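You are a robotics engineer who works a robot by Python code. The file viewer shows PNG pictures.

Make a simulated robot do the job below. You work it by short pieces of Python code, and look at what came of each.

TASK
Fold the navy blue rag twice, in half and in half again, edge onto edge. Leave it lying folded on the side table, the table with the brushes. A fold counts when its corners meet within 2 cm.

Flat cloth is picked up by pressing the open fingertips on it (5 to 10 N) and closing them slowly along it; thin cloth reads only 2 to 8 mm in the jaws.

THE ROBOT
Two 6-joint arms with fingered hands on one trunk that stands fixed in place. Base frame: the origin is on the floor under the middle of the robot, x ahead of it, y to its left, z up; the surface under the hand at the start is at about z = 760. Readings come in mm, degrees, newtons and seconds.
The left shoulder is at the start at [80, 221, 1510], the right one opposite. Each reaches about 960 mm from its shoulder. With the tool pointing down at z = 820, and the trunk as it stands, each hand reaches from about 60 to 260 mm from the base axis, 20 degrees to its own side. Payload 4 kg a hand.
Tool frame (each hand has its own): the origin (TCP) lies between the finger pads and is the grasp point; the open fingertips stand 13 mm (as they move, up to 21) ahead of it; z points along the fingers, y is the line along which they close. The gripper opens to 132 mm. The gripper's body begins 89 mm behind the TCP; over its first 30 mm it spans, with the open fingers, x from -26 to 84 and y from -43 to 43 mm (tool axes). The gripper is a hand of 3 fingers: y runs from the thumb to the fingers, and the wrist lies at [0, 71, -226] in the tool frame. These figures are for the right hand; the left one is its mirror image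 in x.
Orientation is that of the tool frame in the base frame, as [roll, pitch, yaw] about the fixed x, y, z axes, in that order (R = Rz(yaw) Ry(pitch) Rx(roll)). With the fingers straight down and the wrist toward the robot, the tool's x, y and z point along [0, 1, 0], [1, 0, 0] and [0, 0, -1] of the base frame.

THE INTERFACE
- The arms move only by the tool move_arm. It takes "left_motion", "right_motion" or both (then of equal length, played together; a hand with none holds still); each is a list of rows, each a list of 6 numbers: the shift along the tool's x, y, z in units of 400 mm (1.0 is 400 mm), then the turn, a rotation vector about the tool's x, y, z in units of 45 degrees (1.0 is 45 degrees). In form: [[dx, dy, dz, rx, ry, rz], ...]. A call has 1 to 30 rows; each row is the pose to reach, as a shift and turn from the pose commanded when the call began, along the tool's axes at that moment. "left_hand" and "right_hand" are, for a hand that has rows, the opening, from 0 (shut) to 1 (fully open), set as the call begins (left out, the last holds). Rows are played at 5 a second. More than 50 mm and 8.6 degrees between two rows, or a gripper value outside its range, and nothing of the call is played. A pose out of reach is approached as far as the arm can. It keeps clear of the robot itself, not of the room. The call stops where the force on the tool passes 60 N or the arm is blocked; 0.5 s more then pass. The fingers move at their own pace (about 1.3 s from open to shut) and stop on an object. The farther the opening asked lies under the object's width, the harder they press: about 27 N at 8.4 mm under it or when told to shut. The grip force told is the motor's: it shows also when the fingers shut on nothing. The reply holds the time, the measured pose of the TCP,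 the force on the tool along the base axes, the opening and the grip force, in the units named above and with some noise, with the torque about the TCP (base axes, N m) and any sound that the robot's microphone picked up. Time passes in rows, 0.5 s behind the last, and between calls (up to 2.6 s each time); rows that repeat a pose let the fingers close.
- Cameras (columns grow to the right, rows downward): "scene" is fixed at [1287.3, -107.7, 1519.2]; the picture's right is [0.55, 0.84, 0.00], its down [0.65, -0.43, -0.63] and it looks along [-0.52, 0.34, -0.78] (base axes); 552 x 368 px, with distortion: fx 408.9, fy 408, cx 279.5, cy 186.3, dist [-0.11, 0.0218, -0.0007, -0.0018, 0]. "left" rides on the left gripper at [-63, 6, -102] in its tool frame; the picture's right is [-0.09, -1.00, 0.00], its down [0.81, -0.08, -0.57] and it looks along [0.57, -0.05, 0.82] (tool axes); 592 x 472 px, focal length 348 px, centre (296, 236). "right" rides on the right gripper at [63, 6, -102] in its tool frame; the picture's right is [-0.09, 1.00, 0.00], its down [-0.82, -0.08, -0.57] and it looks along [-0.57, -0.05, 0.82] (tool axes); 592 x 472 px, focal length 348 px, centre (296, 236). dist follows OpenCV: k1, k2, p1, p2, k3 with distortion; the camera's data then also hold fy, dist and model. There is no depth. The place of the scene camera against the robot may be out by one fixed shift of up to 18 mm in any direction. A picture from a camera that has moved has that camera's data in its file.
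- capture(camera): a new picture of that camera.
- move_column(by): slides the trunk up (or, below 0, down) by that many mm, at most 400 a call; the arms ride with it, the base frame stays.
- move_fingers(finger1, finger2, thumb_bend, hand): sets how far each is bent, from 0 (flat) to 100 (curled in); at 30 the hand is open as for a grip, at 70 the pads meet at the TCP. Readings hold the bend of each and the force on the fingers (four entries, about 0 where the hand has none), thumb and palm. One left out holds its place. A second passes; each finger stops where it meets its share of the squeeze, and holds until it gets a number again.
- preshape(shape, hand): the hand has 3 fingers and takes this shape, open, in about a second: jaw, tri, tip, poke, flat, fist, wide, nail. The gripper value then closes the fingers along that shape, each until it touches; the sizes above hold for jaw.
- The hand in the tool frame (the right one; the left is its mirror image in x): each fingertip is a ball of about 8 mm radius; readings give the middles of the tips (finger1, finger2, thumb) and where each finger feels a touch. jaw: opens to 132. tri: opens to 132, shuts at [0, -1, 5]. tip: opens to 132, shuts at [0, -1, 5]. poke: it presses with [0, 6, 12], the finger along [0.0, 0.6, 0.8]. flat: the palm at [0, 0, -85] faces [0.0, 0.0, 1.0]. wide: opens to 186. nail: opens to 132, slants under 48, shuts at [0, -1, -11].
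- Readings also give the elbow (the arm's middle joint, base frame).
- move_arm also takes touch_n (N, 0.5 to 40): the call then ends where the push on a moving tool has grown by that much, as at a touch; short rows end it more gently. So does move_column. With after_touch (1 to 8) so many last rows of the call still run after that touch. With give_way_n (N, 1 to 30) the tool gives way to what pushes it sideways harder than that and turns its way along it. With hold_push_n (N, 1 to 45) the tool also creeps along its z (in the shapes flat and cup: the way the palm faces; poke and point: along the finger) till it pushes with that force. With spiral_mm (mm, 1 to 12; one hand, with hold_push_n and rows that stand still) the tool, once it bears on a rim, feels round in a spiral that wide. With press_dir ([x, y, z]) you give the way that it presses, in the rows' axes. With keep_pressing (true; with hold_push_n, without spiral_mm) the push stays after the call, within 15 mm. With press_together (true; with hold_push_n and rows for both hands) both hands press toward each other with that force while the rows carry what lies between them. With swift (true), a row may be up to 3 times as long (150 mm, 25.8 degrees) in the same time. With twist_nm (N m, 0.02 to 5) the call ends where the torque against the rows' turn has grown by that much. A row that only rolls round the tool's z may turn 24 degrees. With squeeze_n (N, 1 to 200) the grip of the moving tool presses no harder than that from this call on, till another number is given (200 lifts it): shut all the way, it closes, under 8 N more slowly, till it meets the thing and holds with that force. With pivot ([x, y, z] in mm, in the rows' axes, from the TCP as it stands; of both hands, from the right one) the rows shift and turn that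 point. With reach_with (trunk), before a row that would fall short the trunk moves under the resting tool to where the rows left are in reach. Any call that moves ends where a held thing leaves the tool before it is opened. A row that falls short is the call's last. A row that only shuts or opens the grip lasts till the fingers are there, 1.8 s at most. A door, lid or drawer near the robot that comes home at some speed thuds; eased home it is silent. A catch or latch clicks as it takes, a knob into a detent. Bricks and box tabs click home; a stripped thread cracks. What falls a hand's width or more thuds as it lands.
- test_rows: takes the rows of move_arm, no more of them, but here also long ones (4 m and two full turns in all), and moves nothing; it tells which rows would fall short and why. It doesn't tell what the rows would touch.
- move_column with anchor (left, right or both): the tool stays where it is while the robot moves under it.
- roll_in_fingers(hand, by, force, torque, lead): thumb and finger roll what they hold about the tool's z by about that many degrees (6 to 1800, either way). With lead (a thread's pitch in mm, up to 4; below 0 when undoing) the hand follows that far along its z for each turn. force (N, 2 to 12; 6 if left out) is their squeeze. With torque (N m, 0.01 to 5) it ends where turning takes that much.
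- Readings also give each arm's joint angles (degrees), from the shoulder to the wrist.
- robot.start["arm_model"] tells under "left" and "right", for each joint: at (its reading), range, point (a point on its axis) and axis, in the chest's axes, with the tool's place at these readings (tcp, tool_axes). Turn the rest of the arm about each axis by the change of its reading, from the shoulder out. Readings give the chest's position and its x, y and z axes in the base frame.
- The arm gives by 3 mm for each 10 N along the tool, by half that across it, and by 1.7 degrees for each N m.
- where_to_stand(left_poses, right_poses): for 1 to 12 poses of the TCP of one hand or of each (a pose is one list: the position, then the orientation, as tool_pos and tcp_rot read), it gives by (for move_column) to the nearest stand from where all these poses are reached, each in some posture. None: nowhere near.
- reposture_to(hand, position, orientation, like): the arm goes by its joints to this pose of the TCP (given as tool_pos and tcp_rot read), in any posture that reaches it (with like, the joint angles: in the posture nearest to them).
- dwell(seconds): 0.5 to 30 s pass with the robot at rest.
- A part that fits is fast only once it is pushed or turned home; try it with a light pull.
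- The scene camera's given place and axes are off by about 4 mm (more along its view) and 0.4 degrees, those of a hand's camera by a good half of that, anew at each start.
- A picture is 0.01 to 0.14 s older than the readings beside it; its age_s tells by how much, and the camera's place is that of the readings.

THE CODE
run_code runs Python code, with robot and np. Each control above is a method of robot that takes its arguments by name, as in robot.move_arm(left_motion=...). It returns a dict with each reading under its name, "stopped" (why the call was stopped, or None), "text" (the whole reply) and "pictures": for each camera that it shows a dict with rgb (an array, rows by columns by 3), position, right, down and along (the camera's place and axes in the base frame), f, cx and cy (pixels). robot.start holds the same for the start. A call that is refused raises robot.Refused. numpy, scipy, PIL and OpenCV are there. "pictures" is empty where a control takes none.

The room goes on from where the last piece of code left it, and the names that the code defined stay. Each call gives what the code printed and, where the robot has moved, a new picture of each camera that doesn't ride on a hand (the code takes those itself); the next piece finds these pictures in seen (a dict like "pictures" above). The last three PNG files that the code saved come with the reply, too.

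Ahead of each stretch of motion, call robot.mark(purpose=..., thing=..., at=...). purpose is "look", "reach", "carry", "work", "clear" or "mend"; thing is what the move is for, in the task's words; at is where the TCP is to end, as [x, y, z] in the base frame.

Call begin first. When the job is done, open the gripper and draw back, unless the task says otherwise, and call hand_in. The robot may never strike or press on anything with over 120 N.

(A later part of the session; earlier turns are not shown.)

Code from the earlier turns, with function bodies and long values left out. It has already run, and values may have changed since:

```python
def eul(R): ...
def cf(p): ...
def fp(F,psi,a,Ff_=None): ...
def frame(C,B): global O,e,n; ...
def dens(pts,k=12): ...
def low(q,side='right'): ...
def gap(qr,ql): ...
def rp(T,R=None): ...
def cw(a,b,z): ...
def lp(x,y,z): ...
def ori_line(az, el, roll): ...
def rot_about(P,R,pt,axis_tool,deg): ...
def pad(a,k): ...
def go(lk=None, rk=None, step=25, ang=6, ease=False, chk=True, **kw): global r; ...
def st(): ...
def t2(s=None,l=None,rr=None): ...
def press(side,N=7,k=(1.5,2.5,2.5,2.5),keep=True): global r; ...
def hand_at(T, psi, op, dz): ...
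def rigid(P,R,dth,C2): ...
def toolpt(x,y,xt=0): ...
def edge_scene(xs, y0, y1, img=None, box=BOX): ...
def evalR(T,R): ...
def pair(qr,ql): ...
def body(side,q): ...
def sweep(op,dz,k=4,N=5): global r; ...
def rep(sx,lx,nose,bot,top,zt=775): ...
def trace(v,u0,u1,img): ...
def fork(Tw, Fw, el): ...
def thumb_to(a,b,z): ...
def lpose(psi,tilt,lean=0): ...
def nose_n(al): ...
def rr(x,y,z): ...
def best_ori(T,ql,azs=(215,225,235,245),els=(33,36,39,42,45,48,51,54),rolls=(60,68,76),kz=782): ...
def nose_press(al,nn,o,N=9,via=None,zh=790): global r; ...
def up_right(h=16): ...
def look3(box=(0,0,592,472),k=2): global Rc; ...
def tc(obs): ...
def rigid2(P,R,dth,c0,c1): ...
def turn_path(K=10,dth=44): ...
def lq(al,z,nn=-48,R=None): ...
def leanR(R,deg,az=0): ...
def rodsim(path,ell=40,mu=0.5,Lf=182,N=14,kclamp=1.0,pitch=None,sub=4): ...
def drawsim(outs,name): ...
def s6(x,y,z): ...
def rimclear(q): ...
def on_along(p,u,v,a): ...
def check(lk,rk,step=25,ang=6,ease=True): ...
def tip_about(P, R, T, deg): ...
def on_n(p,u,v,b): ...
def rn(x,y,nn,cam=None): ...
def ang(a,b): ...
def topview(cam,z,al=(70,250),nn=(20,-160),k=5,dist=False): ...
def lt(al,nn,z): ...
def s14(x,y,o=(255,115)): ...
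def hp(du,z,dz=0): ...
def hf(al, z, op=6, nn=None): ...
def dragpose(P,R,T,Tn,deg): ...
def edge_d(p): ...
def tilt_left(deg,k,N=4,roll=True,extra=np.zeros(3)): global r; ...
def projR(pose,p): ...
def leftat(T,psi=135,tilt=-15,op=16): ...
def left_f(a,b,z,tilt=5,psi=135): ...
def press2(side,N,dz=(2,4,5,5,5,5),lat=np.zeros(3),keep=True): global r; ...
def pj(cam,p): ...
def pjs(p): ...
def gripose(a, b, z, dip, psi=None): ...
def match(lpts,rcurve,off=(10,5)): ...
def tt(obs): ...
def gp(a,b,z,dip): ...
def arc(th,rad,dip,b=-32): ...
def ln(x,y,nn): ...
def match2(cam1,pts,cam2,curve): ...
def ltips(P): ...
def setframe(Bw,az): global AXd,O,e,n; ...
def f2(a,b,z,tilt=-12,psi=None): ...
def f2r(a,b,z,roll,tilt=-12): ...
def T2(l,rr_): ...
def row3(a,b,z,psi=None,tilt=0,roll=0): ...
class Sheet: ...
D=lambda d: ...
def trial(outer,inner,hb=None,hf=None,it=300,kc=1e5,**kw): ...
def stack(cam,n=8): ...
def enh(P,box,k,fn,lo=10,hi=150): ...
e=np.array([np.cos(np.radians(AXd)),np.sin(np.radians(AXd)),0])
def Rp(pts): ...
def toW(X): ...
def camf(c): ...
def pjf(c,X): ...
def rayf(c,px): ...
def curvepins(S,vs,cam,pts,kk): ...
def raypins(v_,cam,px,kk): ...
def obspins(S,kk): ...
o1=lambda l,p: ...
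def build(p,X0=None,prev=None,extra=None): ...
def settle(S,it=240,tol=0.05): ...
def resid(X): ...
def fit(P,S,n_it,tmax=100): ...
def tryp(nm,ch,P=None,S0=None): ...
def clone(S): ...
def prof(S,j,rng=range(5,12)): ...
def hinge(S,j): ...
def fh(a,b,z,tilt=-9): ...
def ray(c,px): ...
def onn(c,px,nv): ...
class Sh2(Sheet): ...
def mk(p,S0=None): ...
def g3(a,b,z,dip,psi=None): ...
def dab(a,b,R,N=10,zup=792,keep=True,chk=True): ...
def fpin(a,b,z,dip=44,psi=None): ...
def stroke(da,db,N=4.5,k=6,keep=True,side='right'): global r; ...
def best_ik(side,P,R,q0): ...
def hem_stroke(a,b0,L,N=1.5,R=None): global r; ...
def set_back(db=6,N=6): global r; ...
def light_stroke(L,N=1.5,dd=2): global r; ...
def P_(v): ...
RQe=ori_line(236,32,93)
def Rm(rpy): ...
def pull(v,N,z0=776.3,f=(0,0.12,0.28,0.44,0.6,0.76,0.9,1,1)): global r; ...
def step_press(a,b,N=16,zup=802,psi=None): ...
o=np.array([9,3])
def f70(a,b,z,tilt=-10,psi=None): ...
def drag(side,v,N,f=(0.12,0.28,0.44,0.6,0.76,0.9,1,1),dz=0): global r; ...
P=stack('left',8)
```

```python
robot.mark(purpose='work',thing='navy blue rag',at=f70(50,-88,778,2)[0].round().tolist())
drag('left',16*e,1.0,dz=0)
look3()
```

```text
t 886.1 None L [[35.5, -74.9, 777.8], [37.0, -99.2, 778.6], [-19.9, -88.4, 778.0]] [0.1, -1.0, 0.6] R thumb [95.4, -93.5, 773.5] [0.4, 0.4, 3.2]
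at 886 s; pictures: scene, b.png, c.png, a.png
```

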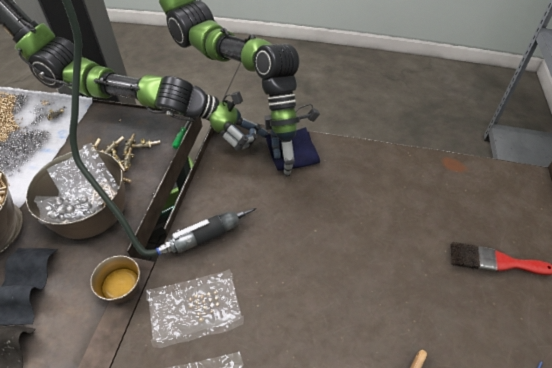

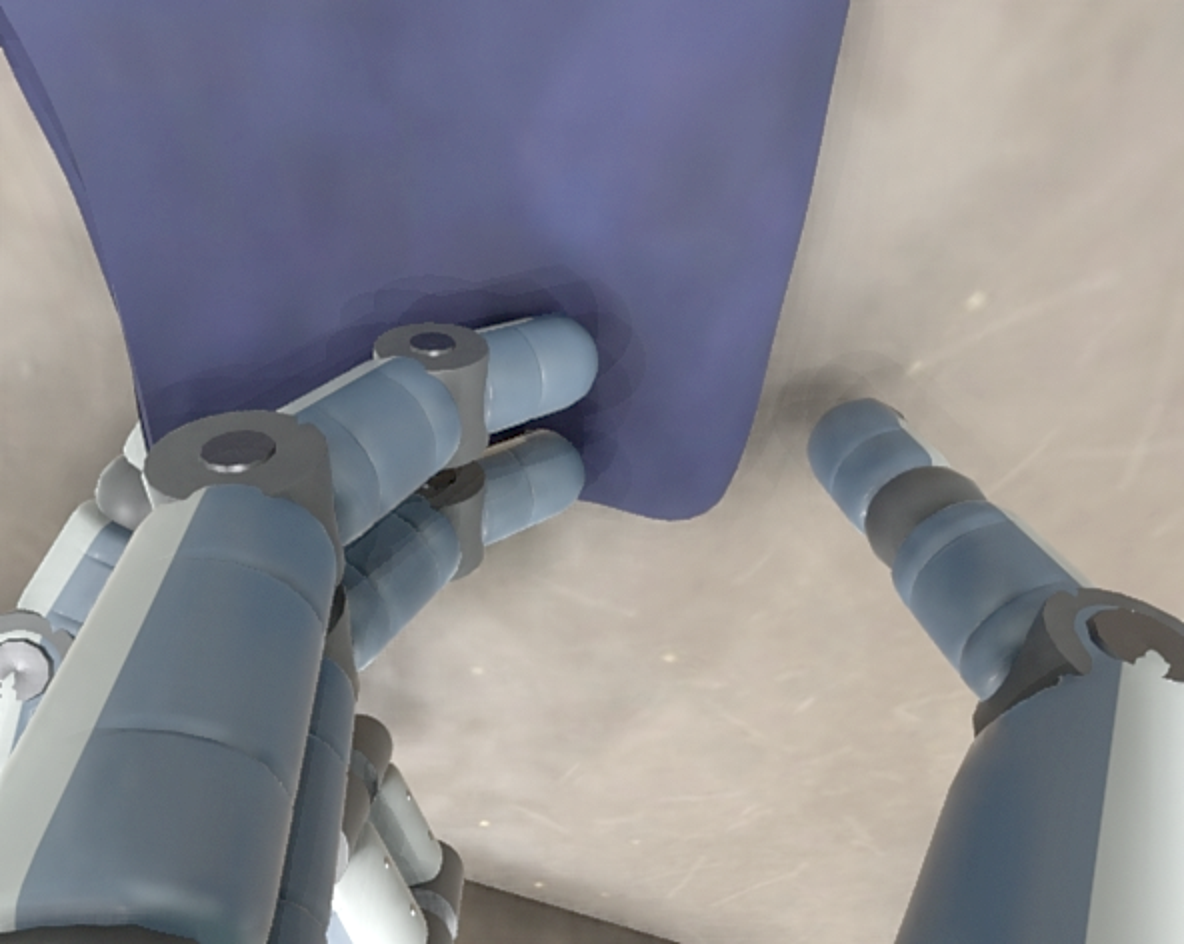

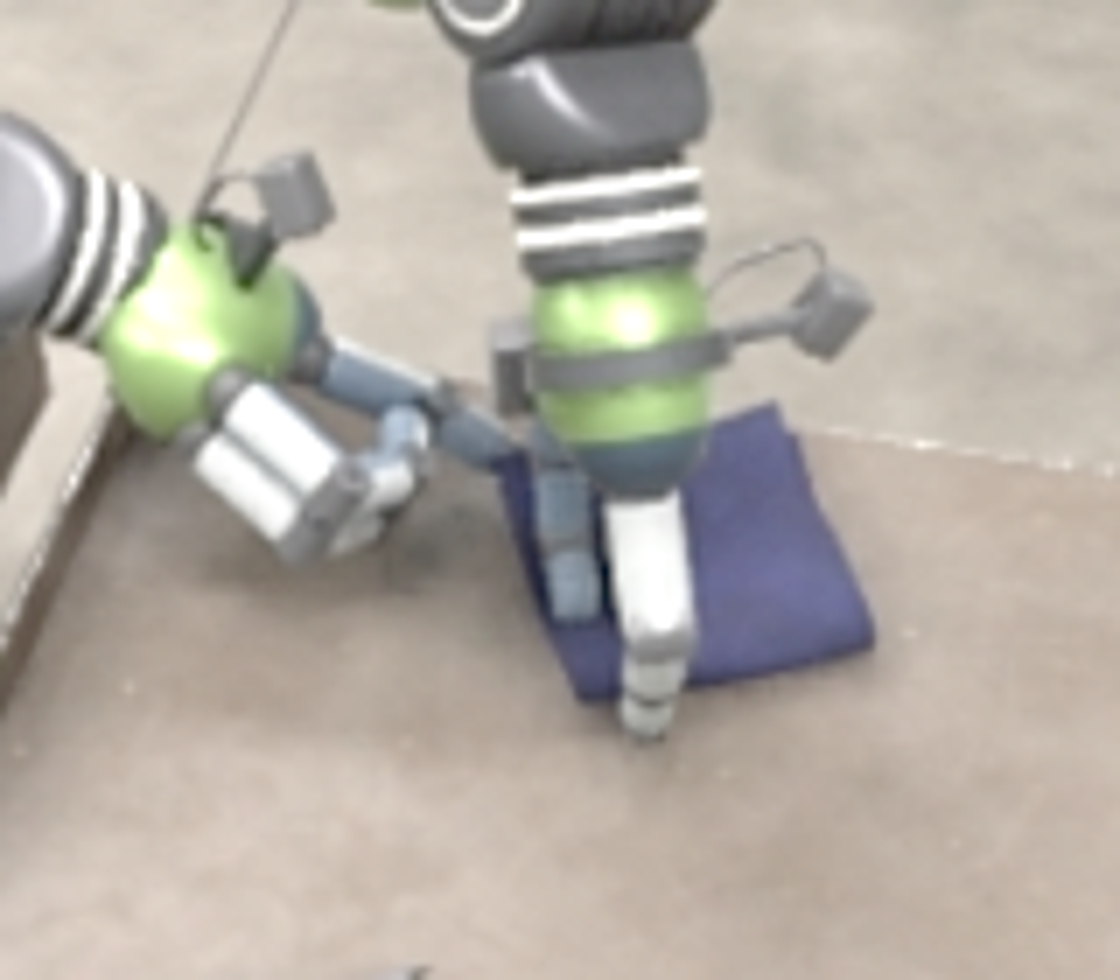

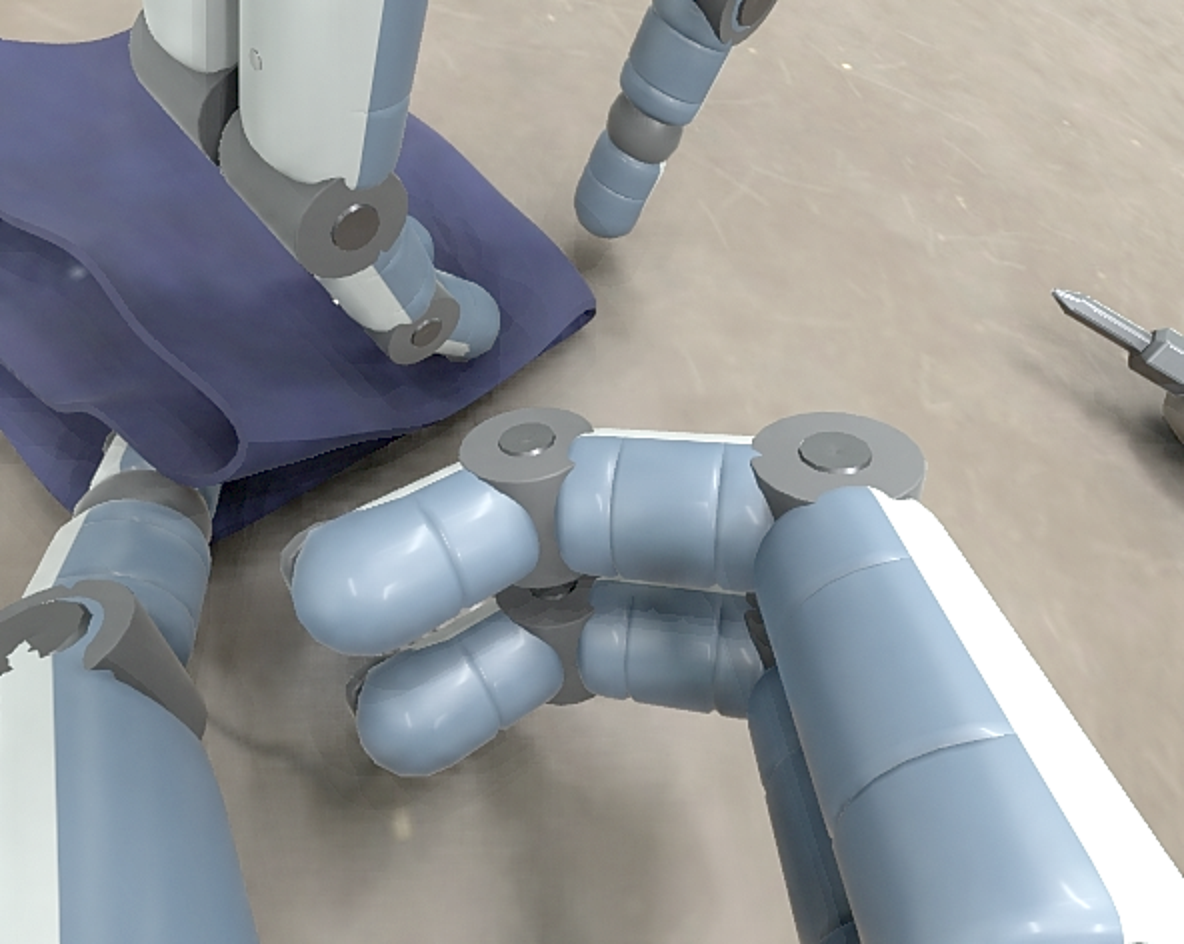

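```python
robot.mark(purpose='work',thing='navy blue rag',at=f70(-4,-88,777,2)[0].round().tolist())
go([f70(36,-87,790,2),f70(30,-87,798,1),f70(21,-88,795,0),f70(20,-88,783,0)],None,step=8,chk=False)
look3()
```

```text
t 887.9 None L [[21.7, -77.0, 782.5], [22.1, -99.9, 781.6], [-34.7, -88.7, 782.3]] [-0.1, 0.2, 0.8] R thumb [95.3, -93.5, 773.5] [0.3, 0.4, 3.8]
at 888 s; pictures: scene, b.png, c.png, a.png
```

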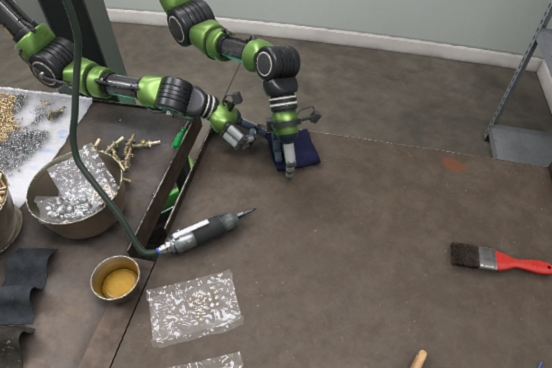

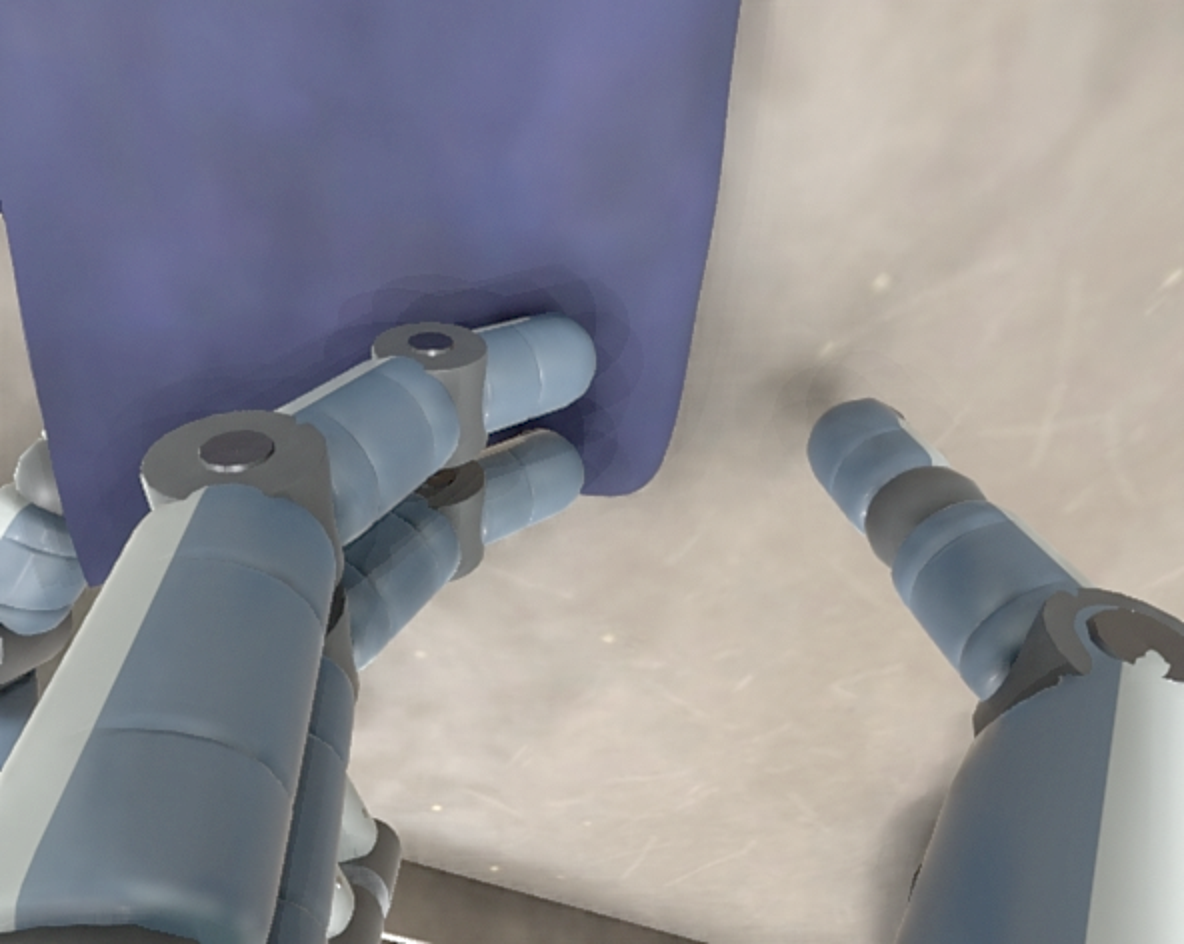

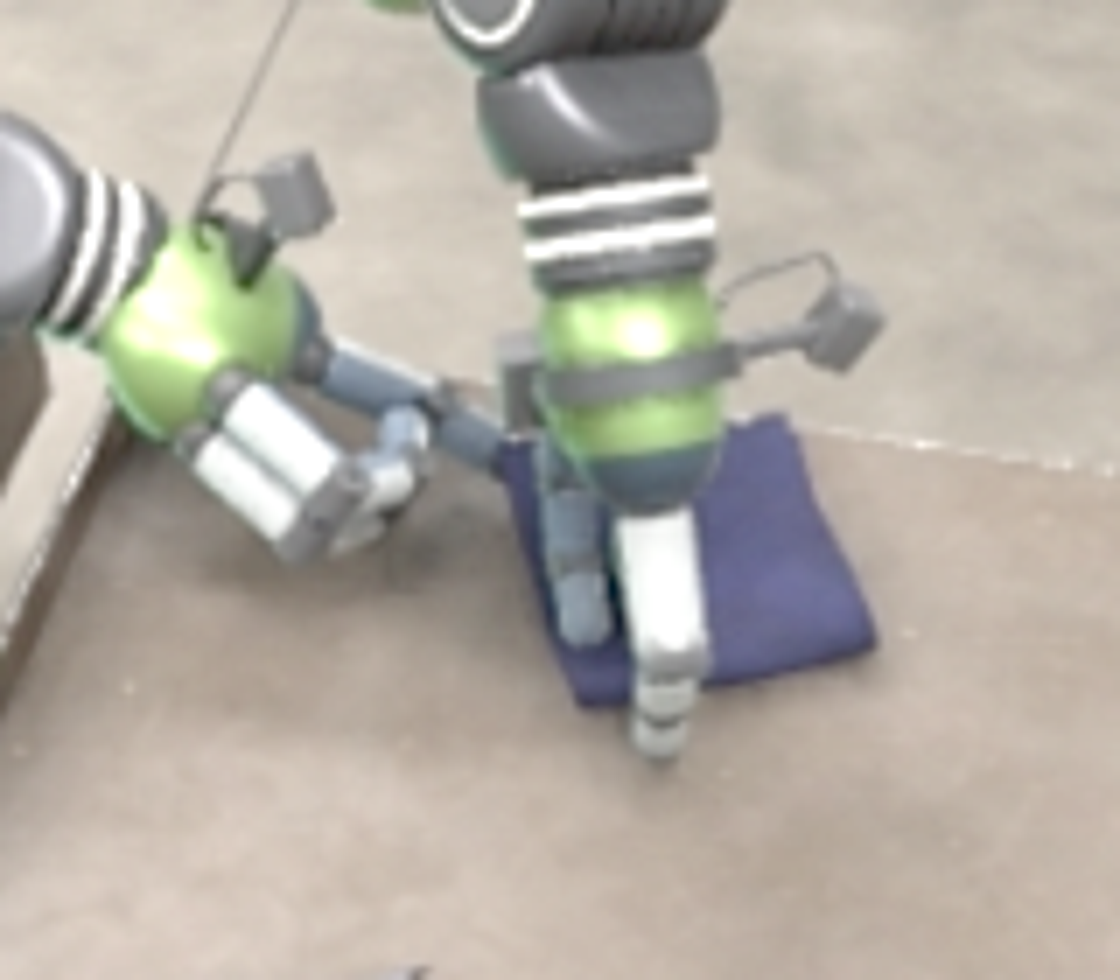

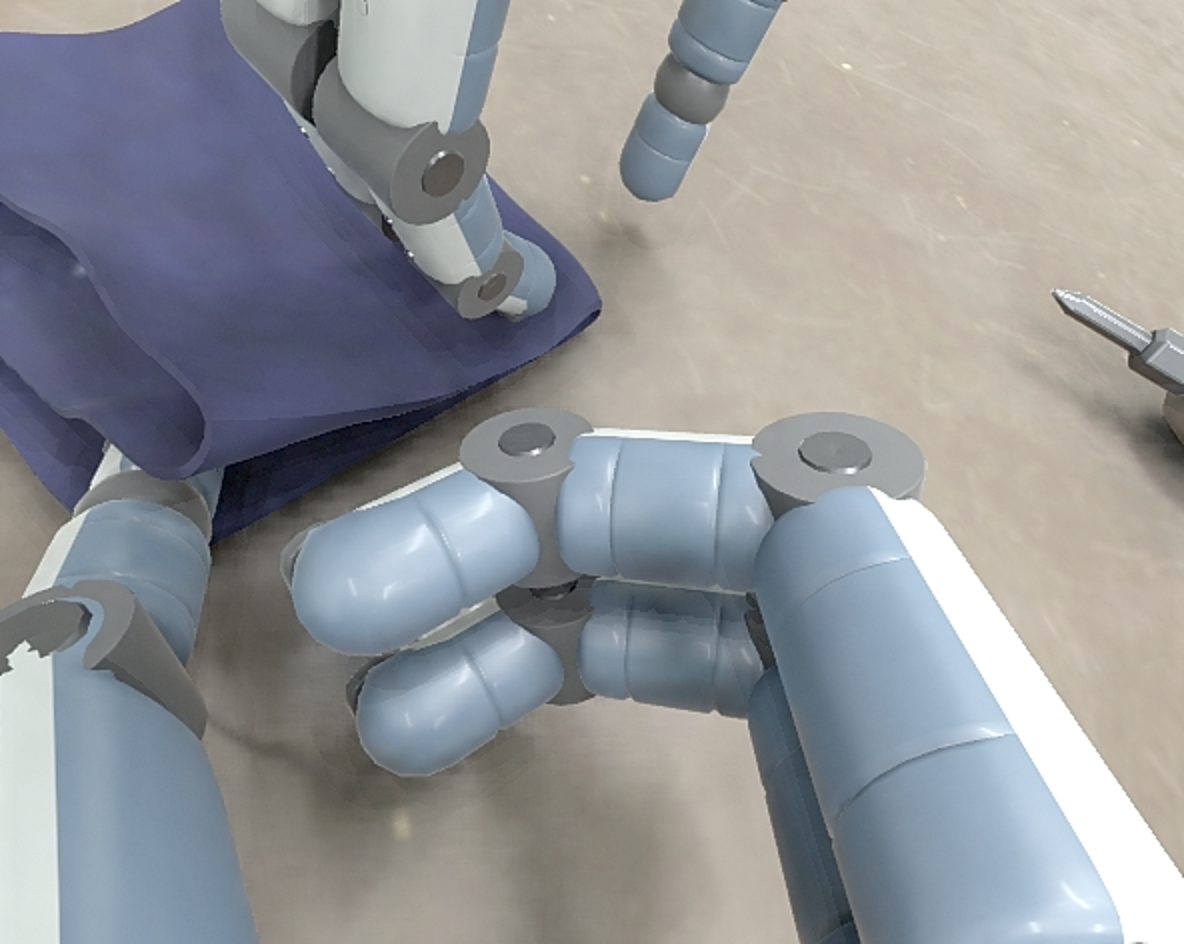

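```python
press2('left',2,dz=(2,3,3))
drag('left',-22*e,2.2,dz=0,f=(0.08,0.2,0.32,0.44,0.56,0.68,0.8,0.92,1,1))
look3()
```

```text
t 888.8 None L [[20.6, -76.4, 779.6], [21.0, -99.3, 778.7], [-35.7, -88.1, 779.4]] [-0.7, 0.3, 1.1] R thumb [95.4, -93.6, 773.5] [-0.1, 0.6, 3.8]
t 891.0 None L [[-0.5, -75.7, 778.3], [-0.5, -99.2, 779.4], [-57.3, -88.0, 780.1]] [-0.2, -0.9, 1.6] R thumb [94.2, -93.9, 774.0] [0.8, 0.0, 4.2]
at 891 s; pictures: scene, b.png, c.png, a.png
```

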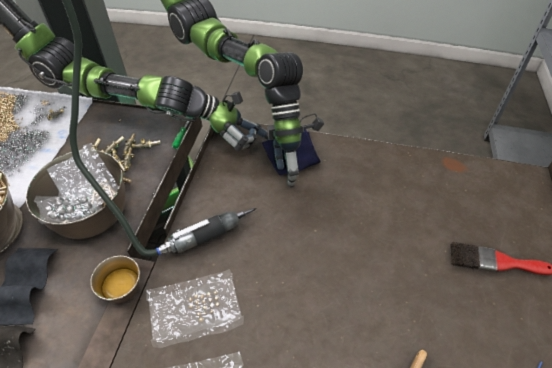

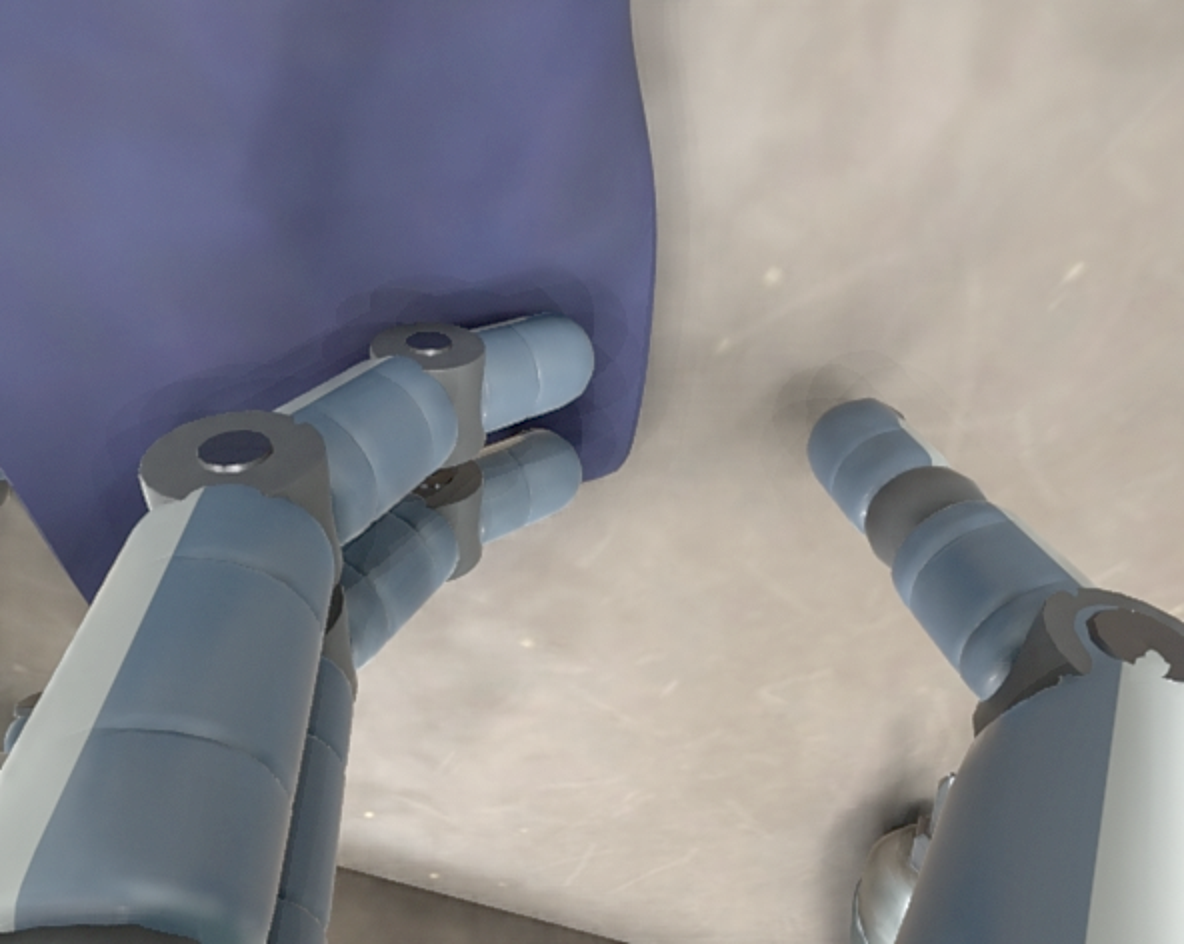

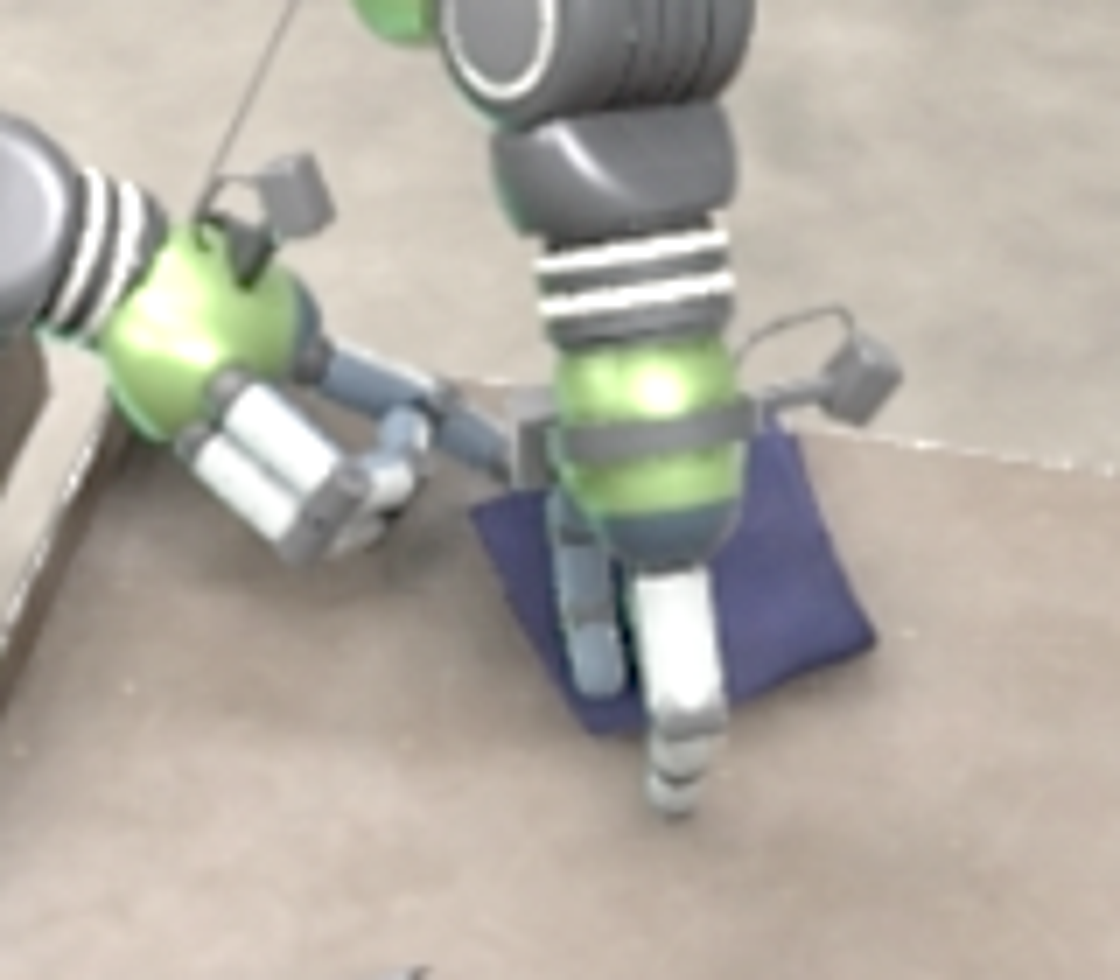

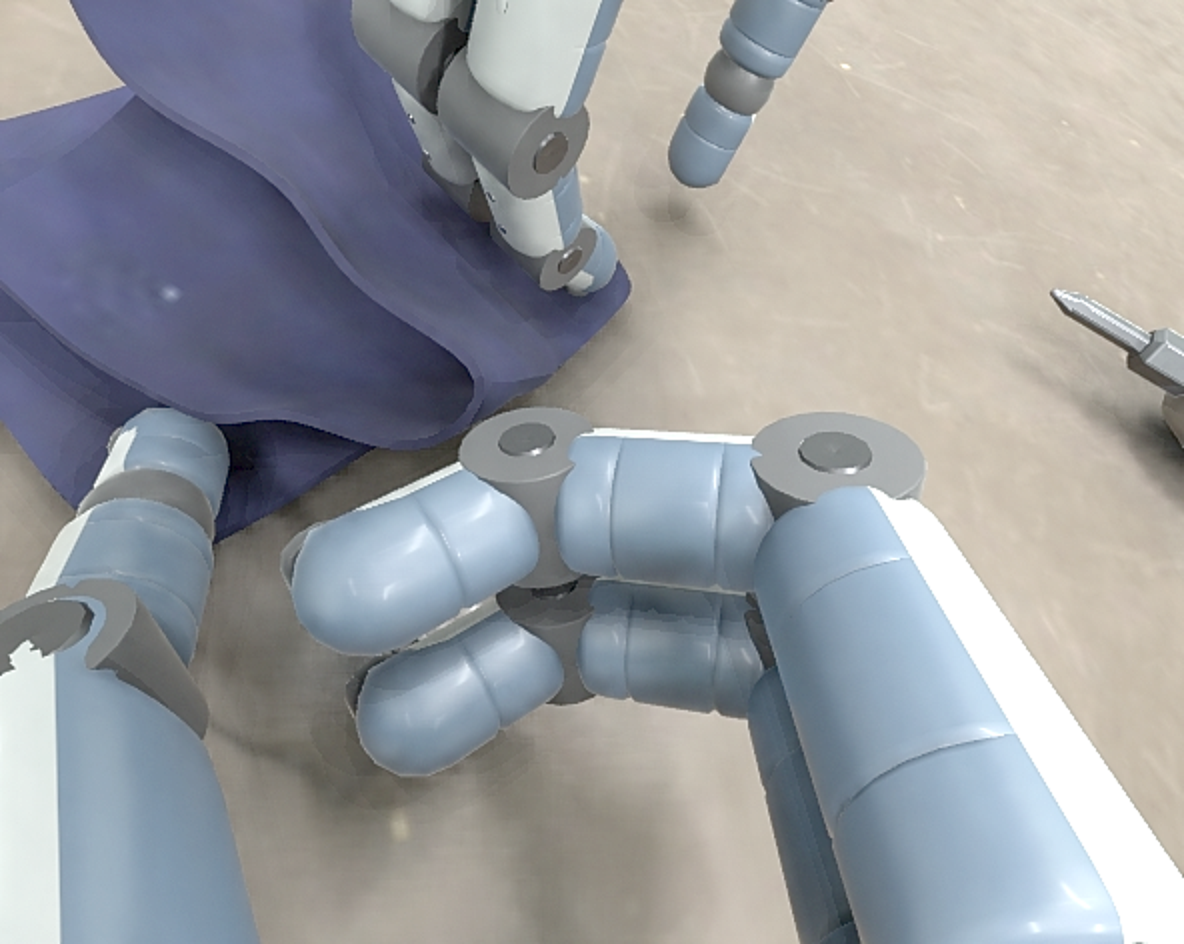

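```python
drag('left',17*e,1.3,dz=0)
look3()
```

```text
t 893.0 None L [[15.4, -75.4, 778.1], [14.9, -99.4, 777.8], [-40.8, -87.5, 778.3]] [1.1, -0.7, 1.3] R thumb [94.3, -94.0, 774.0] [0.9, -0.1, 3.5]
at 893 s; pictures: scene, b.png, c.png, a.png
```

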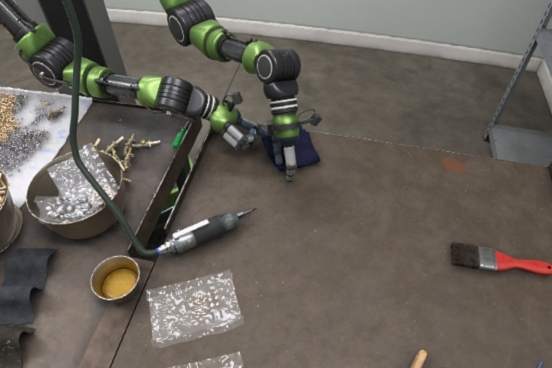

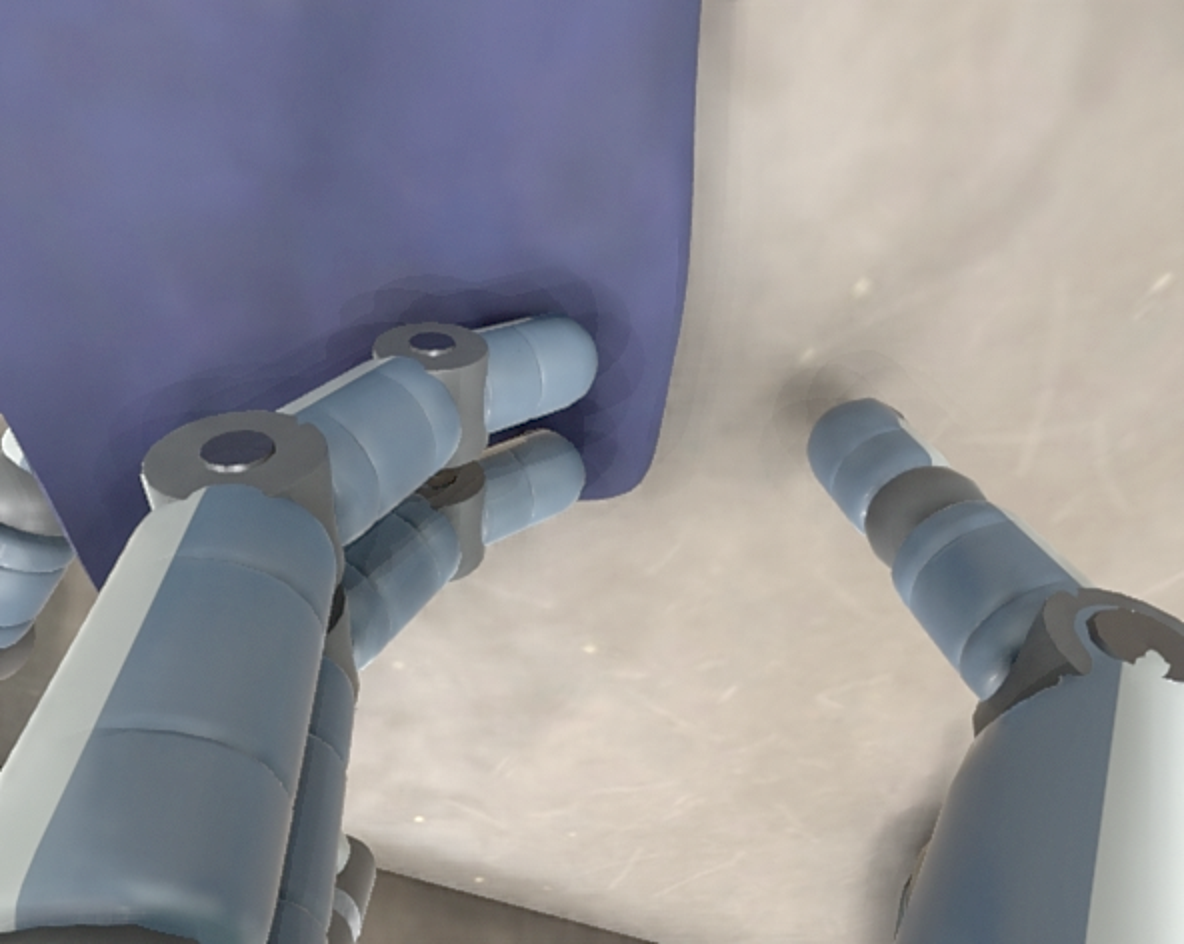

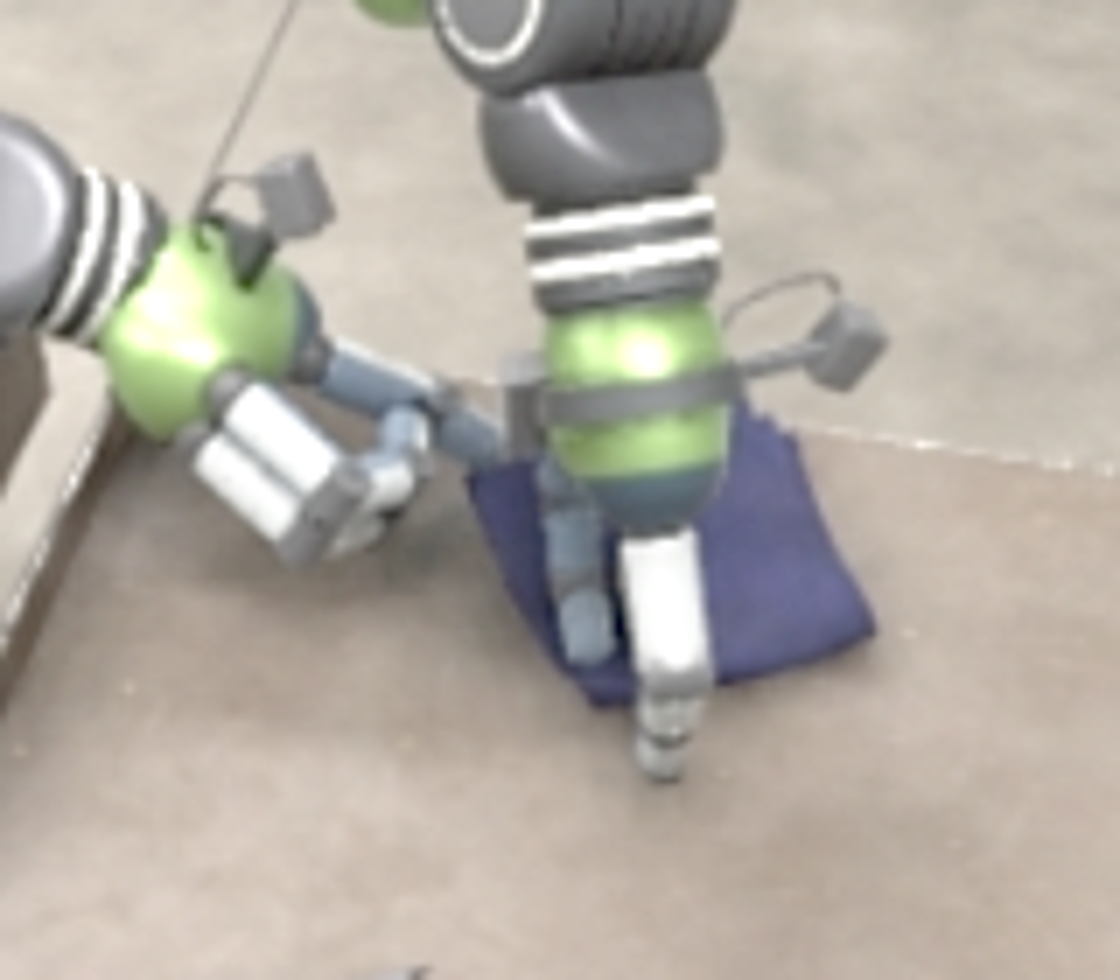

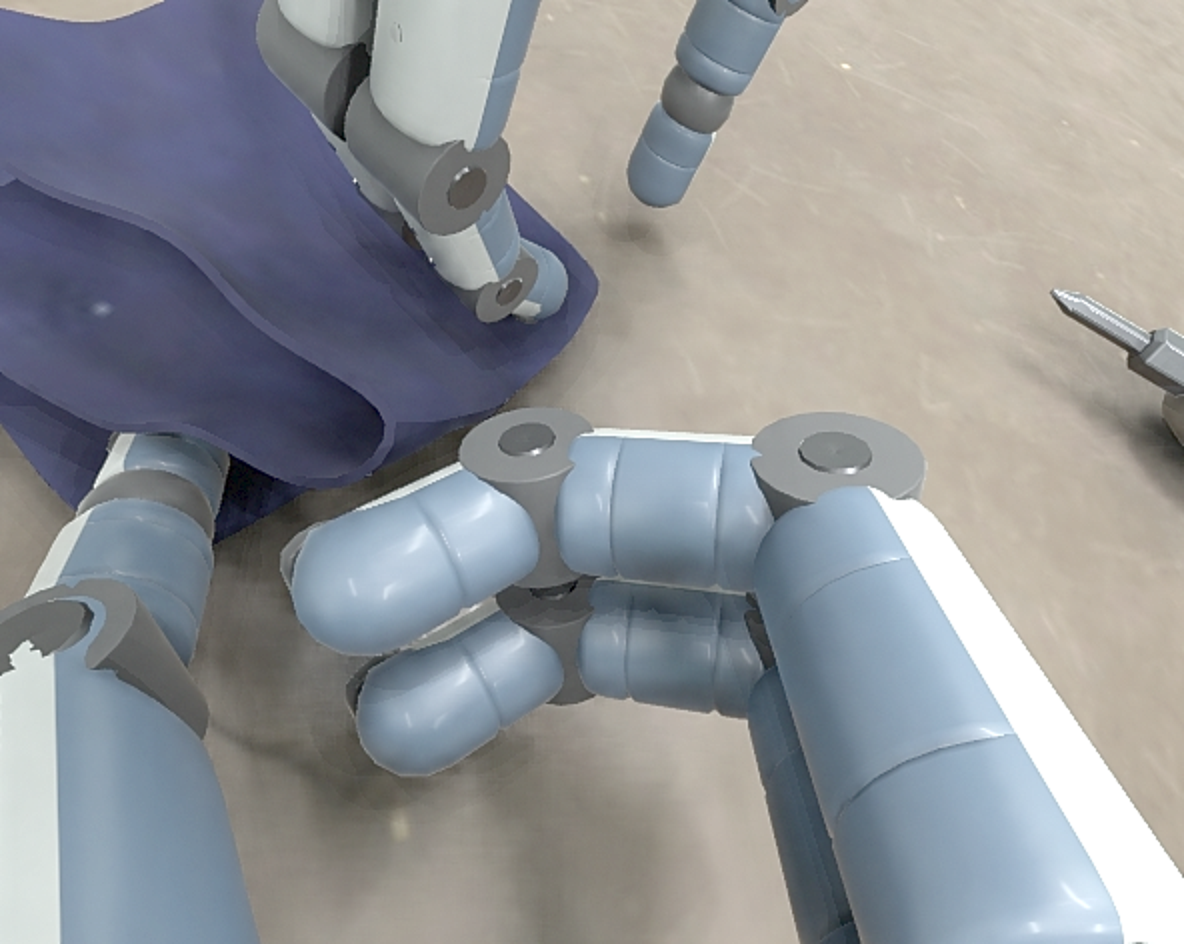

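```python
print('NR',t2(s=(468,482),rr=(372+9,468+3)))
print('J',t2(s=(594,705),rr=(598+9,285+3)))
for s_,r_ in [((490,545),(440,440)),((525,615),(500,405))]: print(t2(s=s_,rr=(r_[0]+9,r_[1]+3)))
rk=[rp(cw(97,-95,783),RQe),rp(cw(106,-99,792),RQe),rp(cw(109,-114,798),RQe),rp(cw(103,-140,797),RQe),rp(cw(84,-148,785),RQe),rp(cw(74,-138,778),RQe)]
_=check(None,rk,step=12,ease=False)
```

```text
NR ([78.1, -128.6, 801.7], 0.6)
J ([-7.4, -102.8, 769.4], 0.6)
([60.6, -124.3, 786.5], 0.1)
([38.3, -117.3, 771.1], 0.8)
[8.0, -87.0, 783.0] [97.0, -95.0, 784.0] 0.0 0.0 (27, 'thumb') low 874 rim 56 hose 153 kn 805
[8.0, -87.0, 783.0] [105.0, -98.0, 791.0] 0.0 0.0 (26, 'cam') low 869 rim 57 hose 156 kn 812
[8.0, -87.0, 783.0] [109.0, -106.0, 796.0] 0.0 0.0 (23, 'cam') low 864 rim 56 hose 155 kn 818
[8.0, -87.0, 783.0] [109.0, -116.0, 798.0] 0.0 0.0 (28, 'cam') low 859 rim 53 hose 148 kn 819
[8.0, -87.0, 783.0] [106.0, -128.0, 798.0] 0.0 0.0 (36, 'cam') low 854 rim 48 hose 141 kn 819
[8.0, -87.0, 783.0] [104.0, -138.0, 797.0] 0.0 0.0 (44, 'cam') low 851 rim 45 hose 135 kn 819
[8.0, -87.0, 783.0] [98.0, -145.0, 794.0] 0.0 0.0 (47, 'thumb') low 849 rim 41 hose 129 kn 816
[8.0, -87.0, 783.0] [88.0, -148.0, 788.0] 0.0 0.0 (46, 'thumb') low 851 rim 35 hose 122 kn 809
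[8.0, -87.0, 783.0] [80.0, -146.0, 783.0] 0.0 0.0 (41, 'thumb') low 854 rim 32 hose 120 kn 804
[8.0, -87.0, 783.0] [74.0, -138.0, 778.0] 0.0 0.0 (30, 'thumb') low 860 rim 33 hose 121 kn 799
at 893 s; pictures: none, as the robot has not moved
```

```python
robot.mark(purpose='mend',thing='navy blue rag',at=rp(cw(78,-146,782),RQe)[0].round().tolist())
rk=[rp(cw(96,-94,786),RQe),rp(cw(106,-98,795),RQe),rp(cw(111,-114,800),RQe),rp(cw(106,-142,799),RQe),rp(cw(88,-152,789),RQe),rp(cw(78,-146,784),RQe)]
go(None,rk,step=14)
look3()
```

```text
rows 9 err 0.0 gap 20.0 hose 118.0 low 847.0
t 895.6 None L [[14.3, -75.0, 778.0], [14.7, -99.2, 777.8], [-41.0, -87.3, 778.3]] [-0.6, 0.2, 1.1] R thumb [79.5, -147.0, 781.4] [0.7, 0.2, 0.2]
at 896 s; pictures: scene, b.png, c.png, a.png
```

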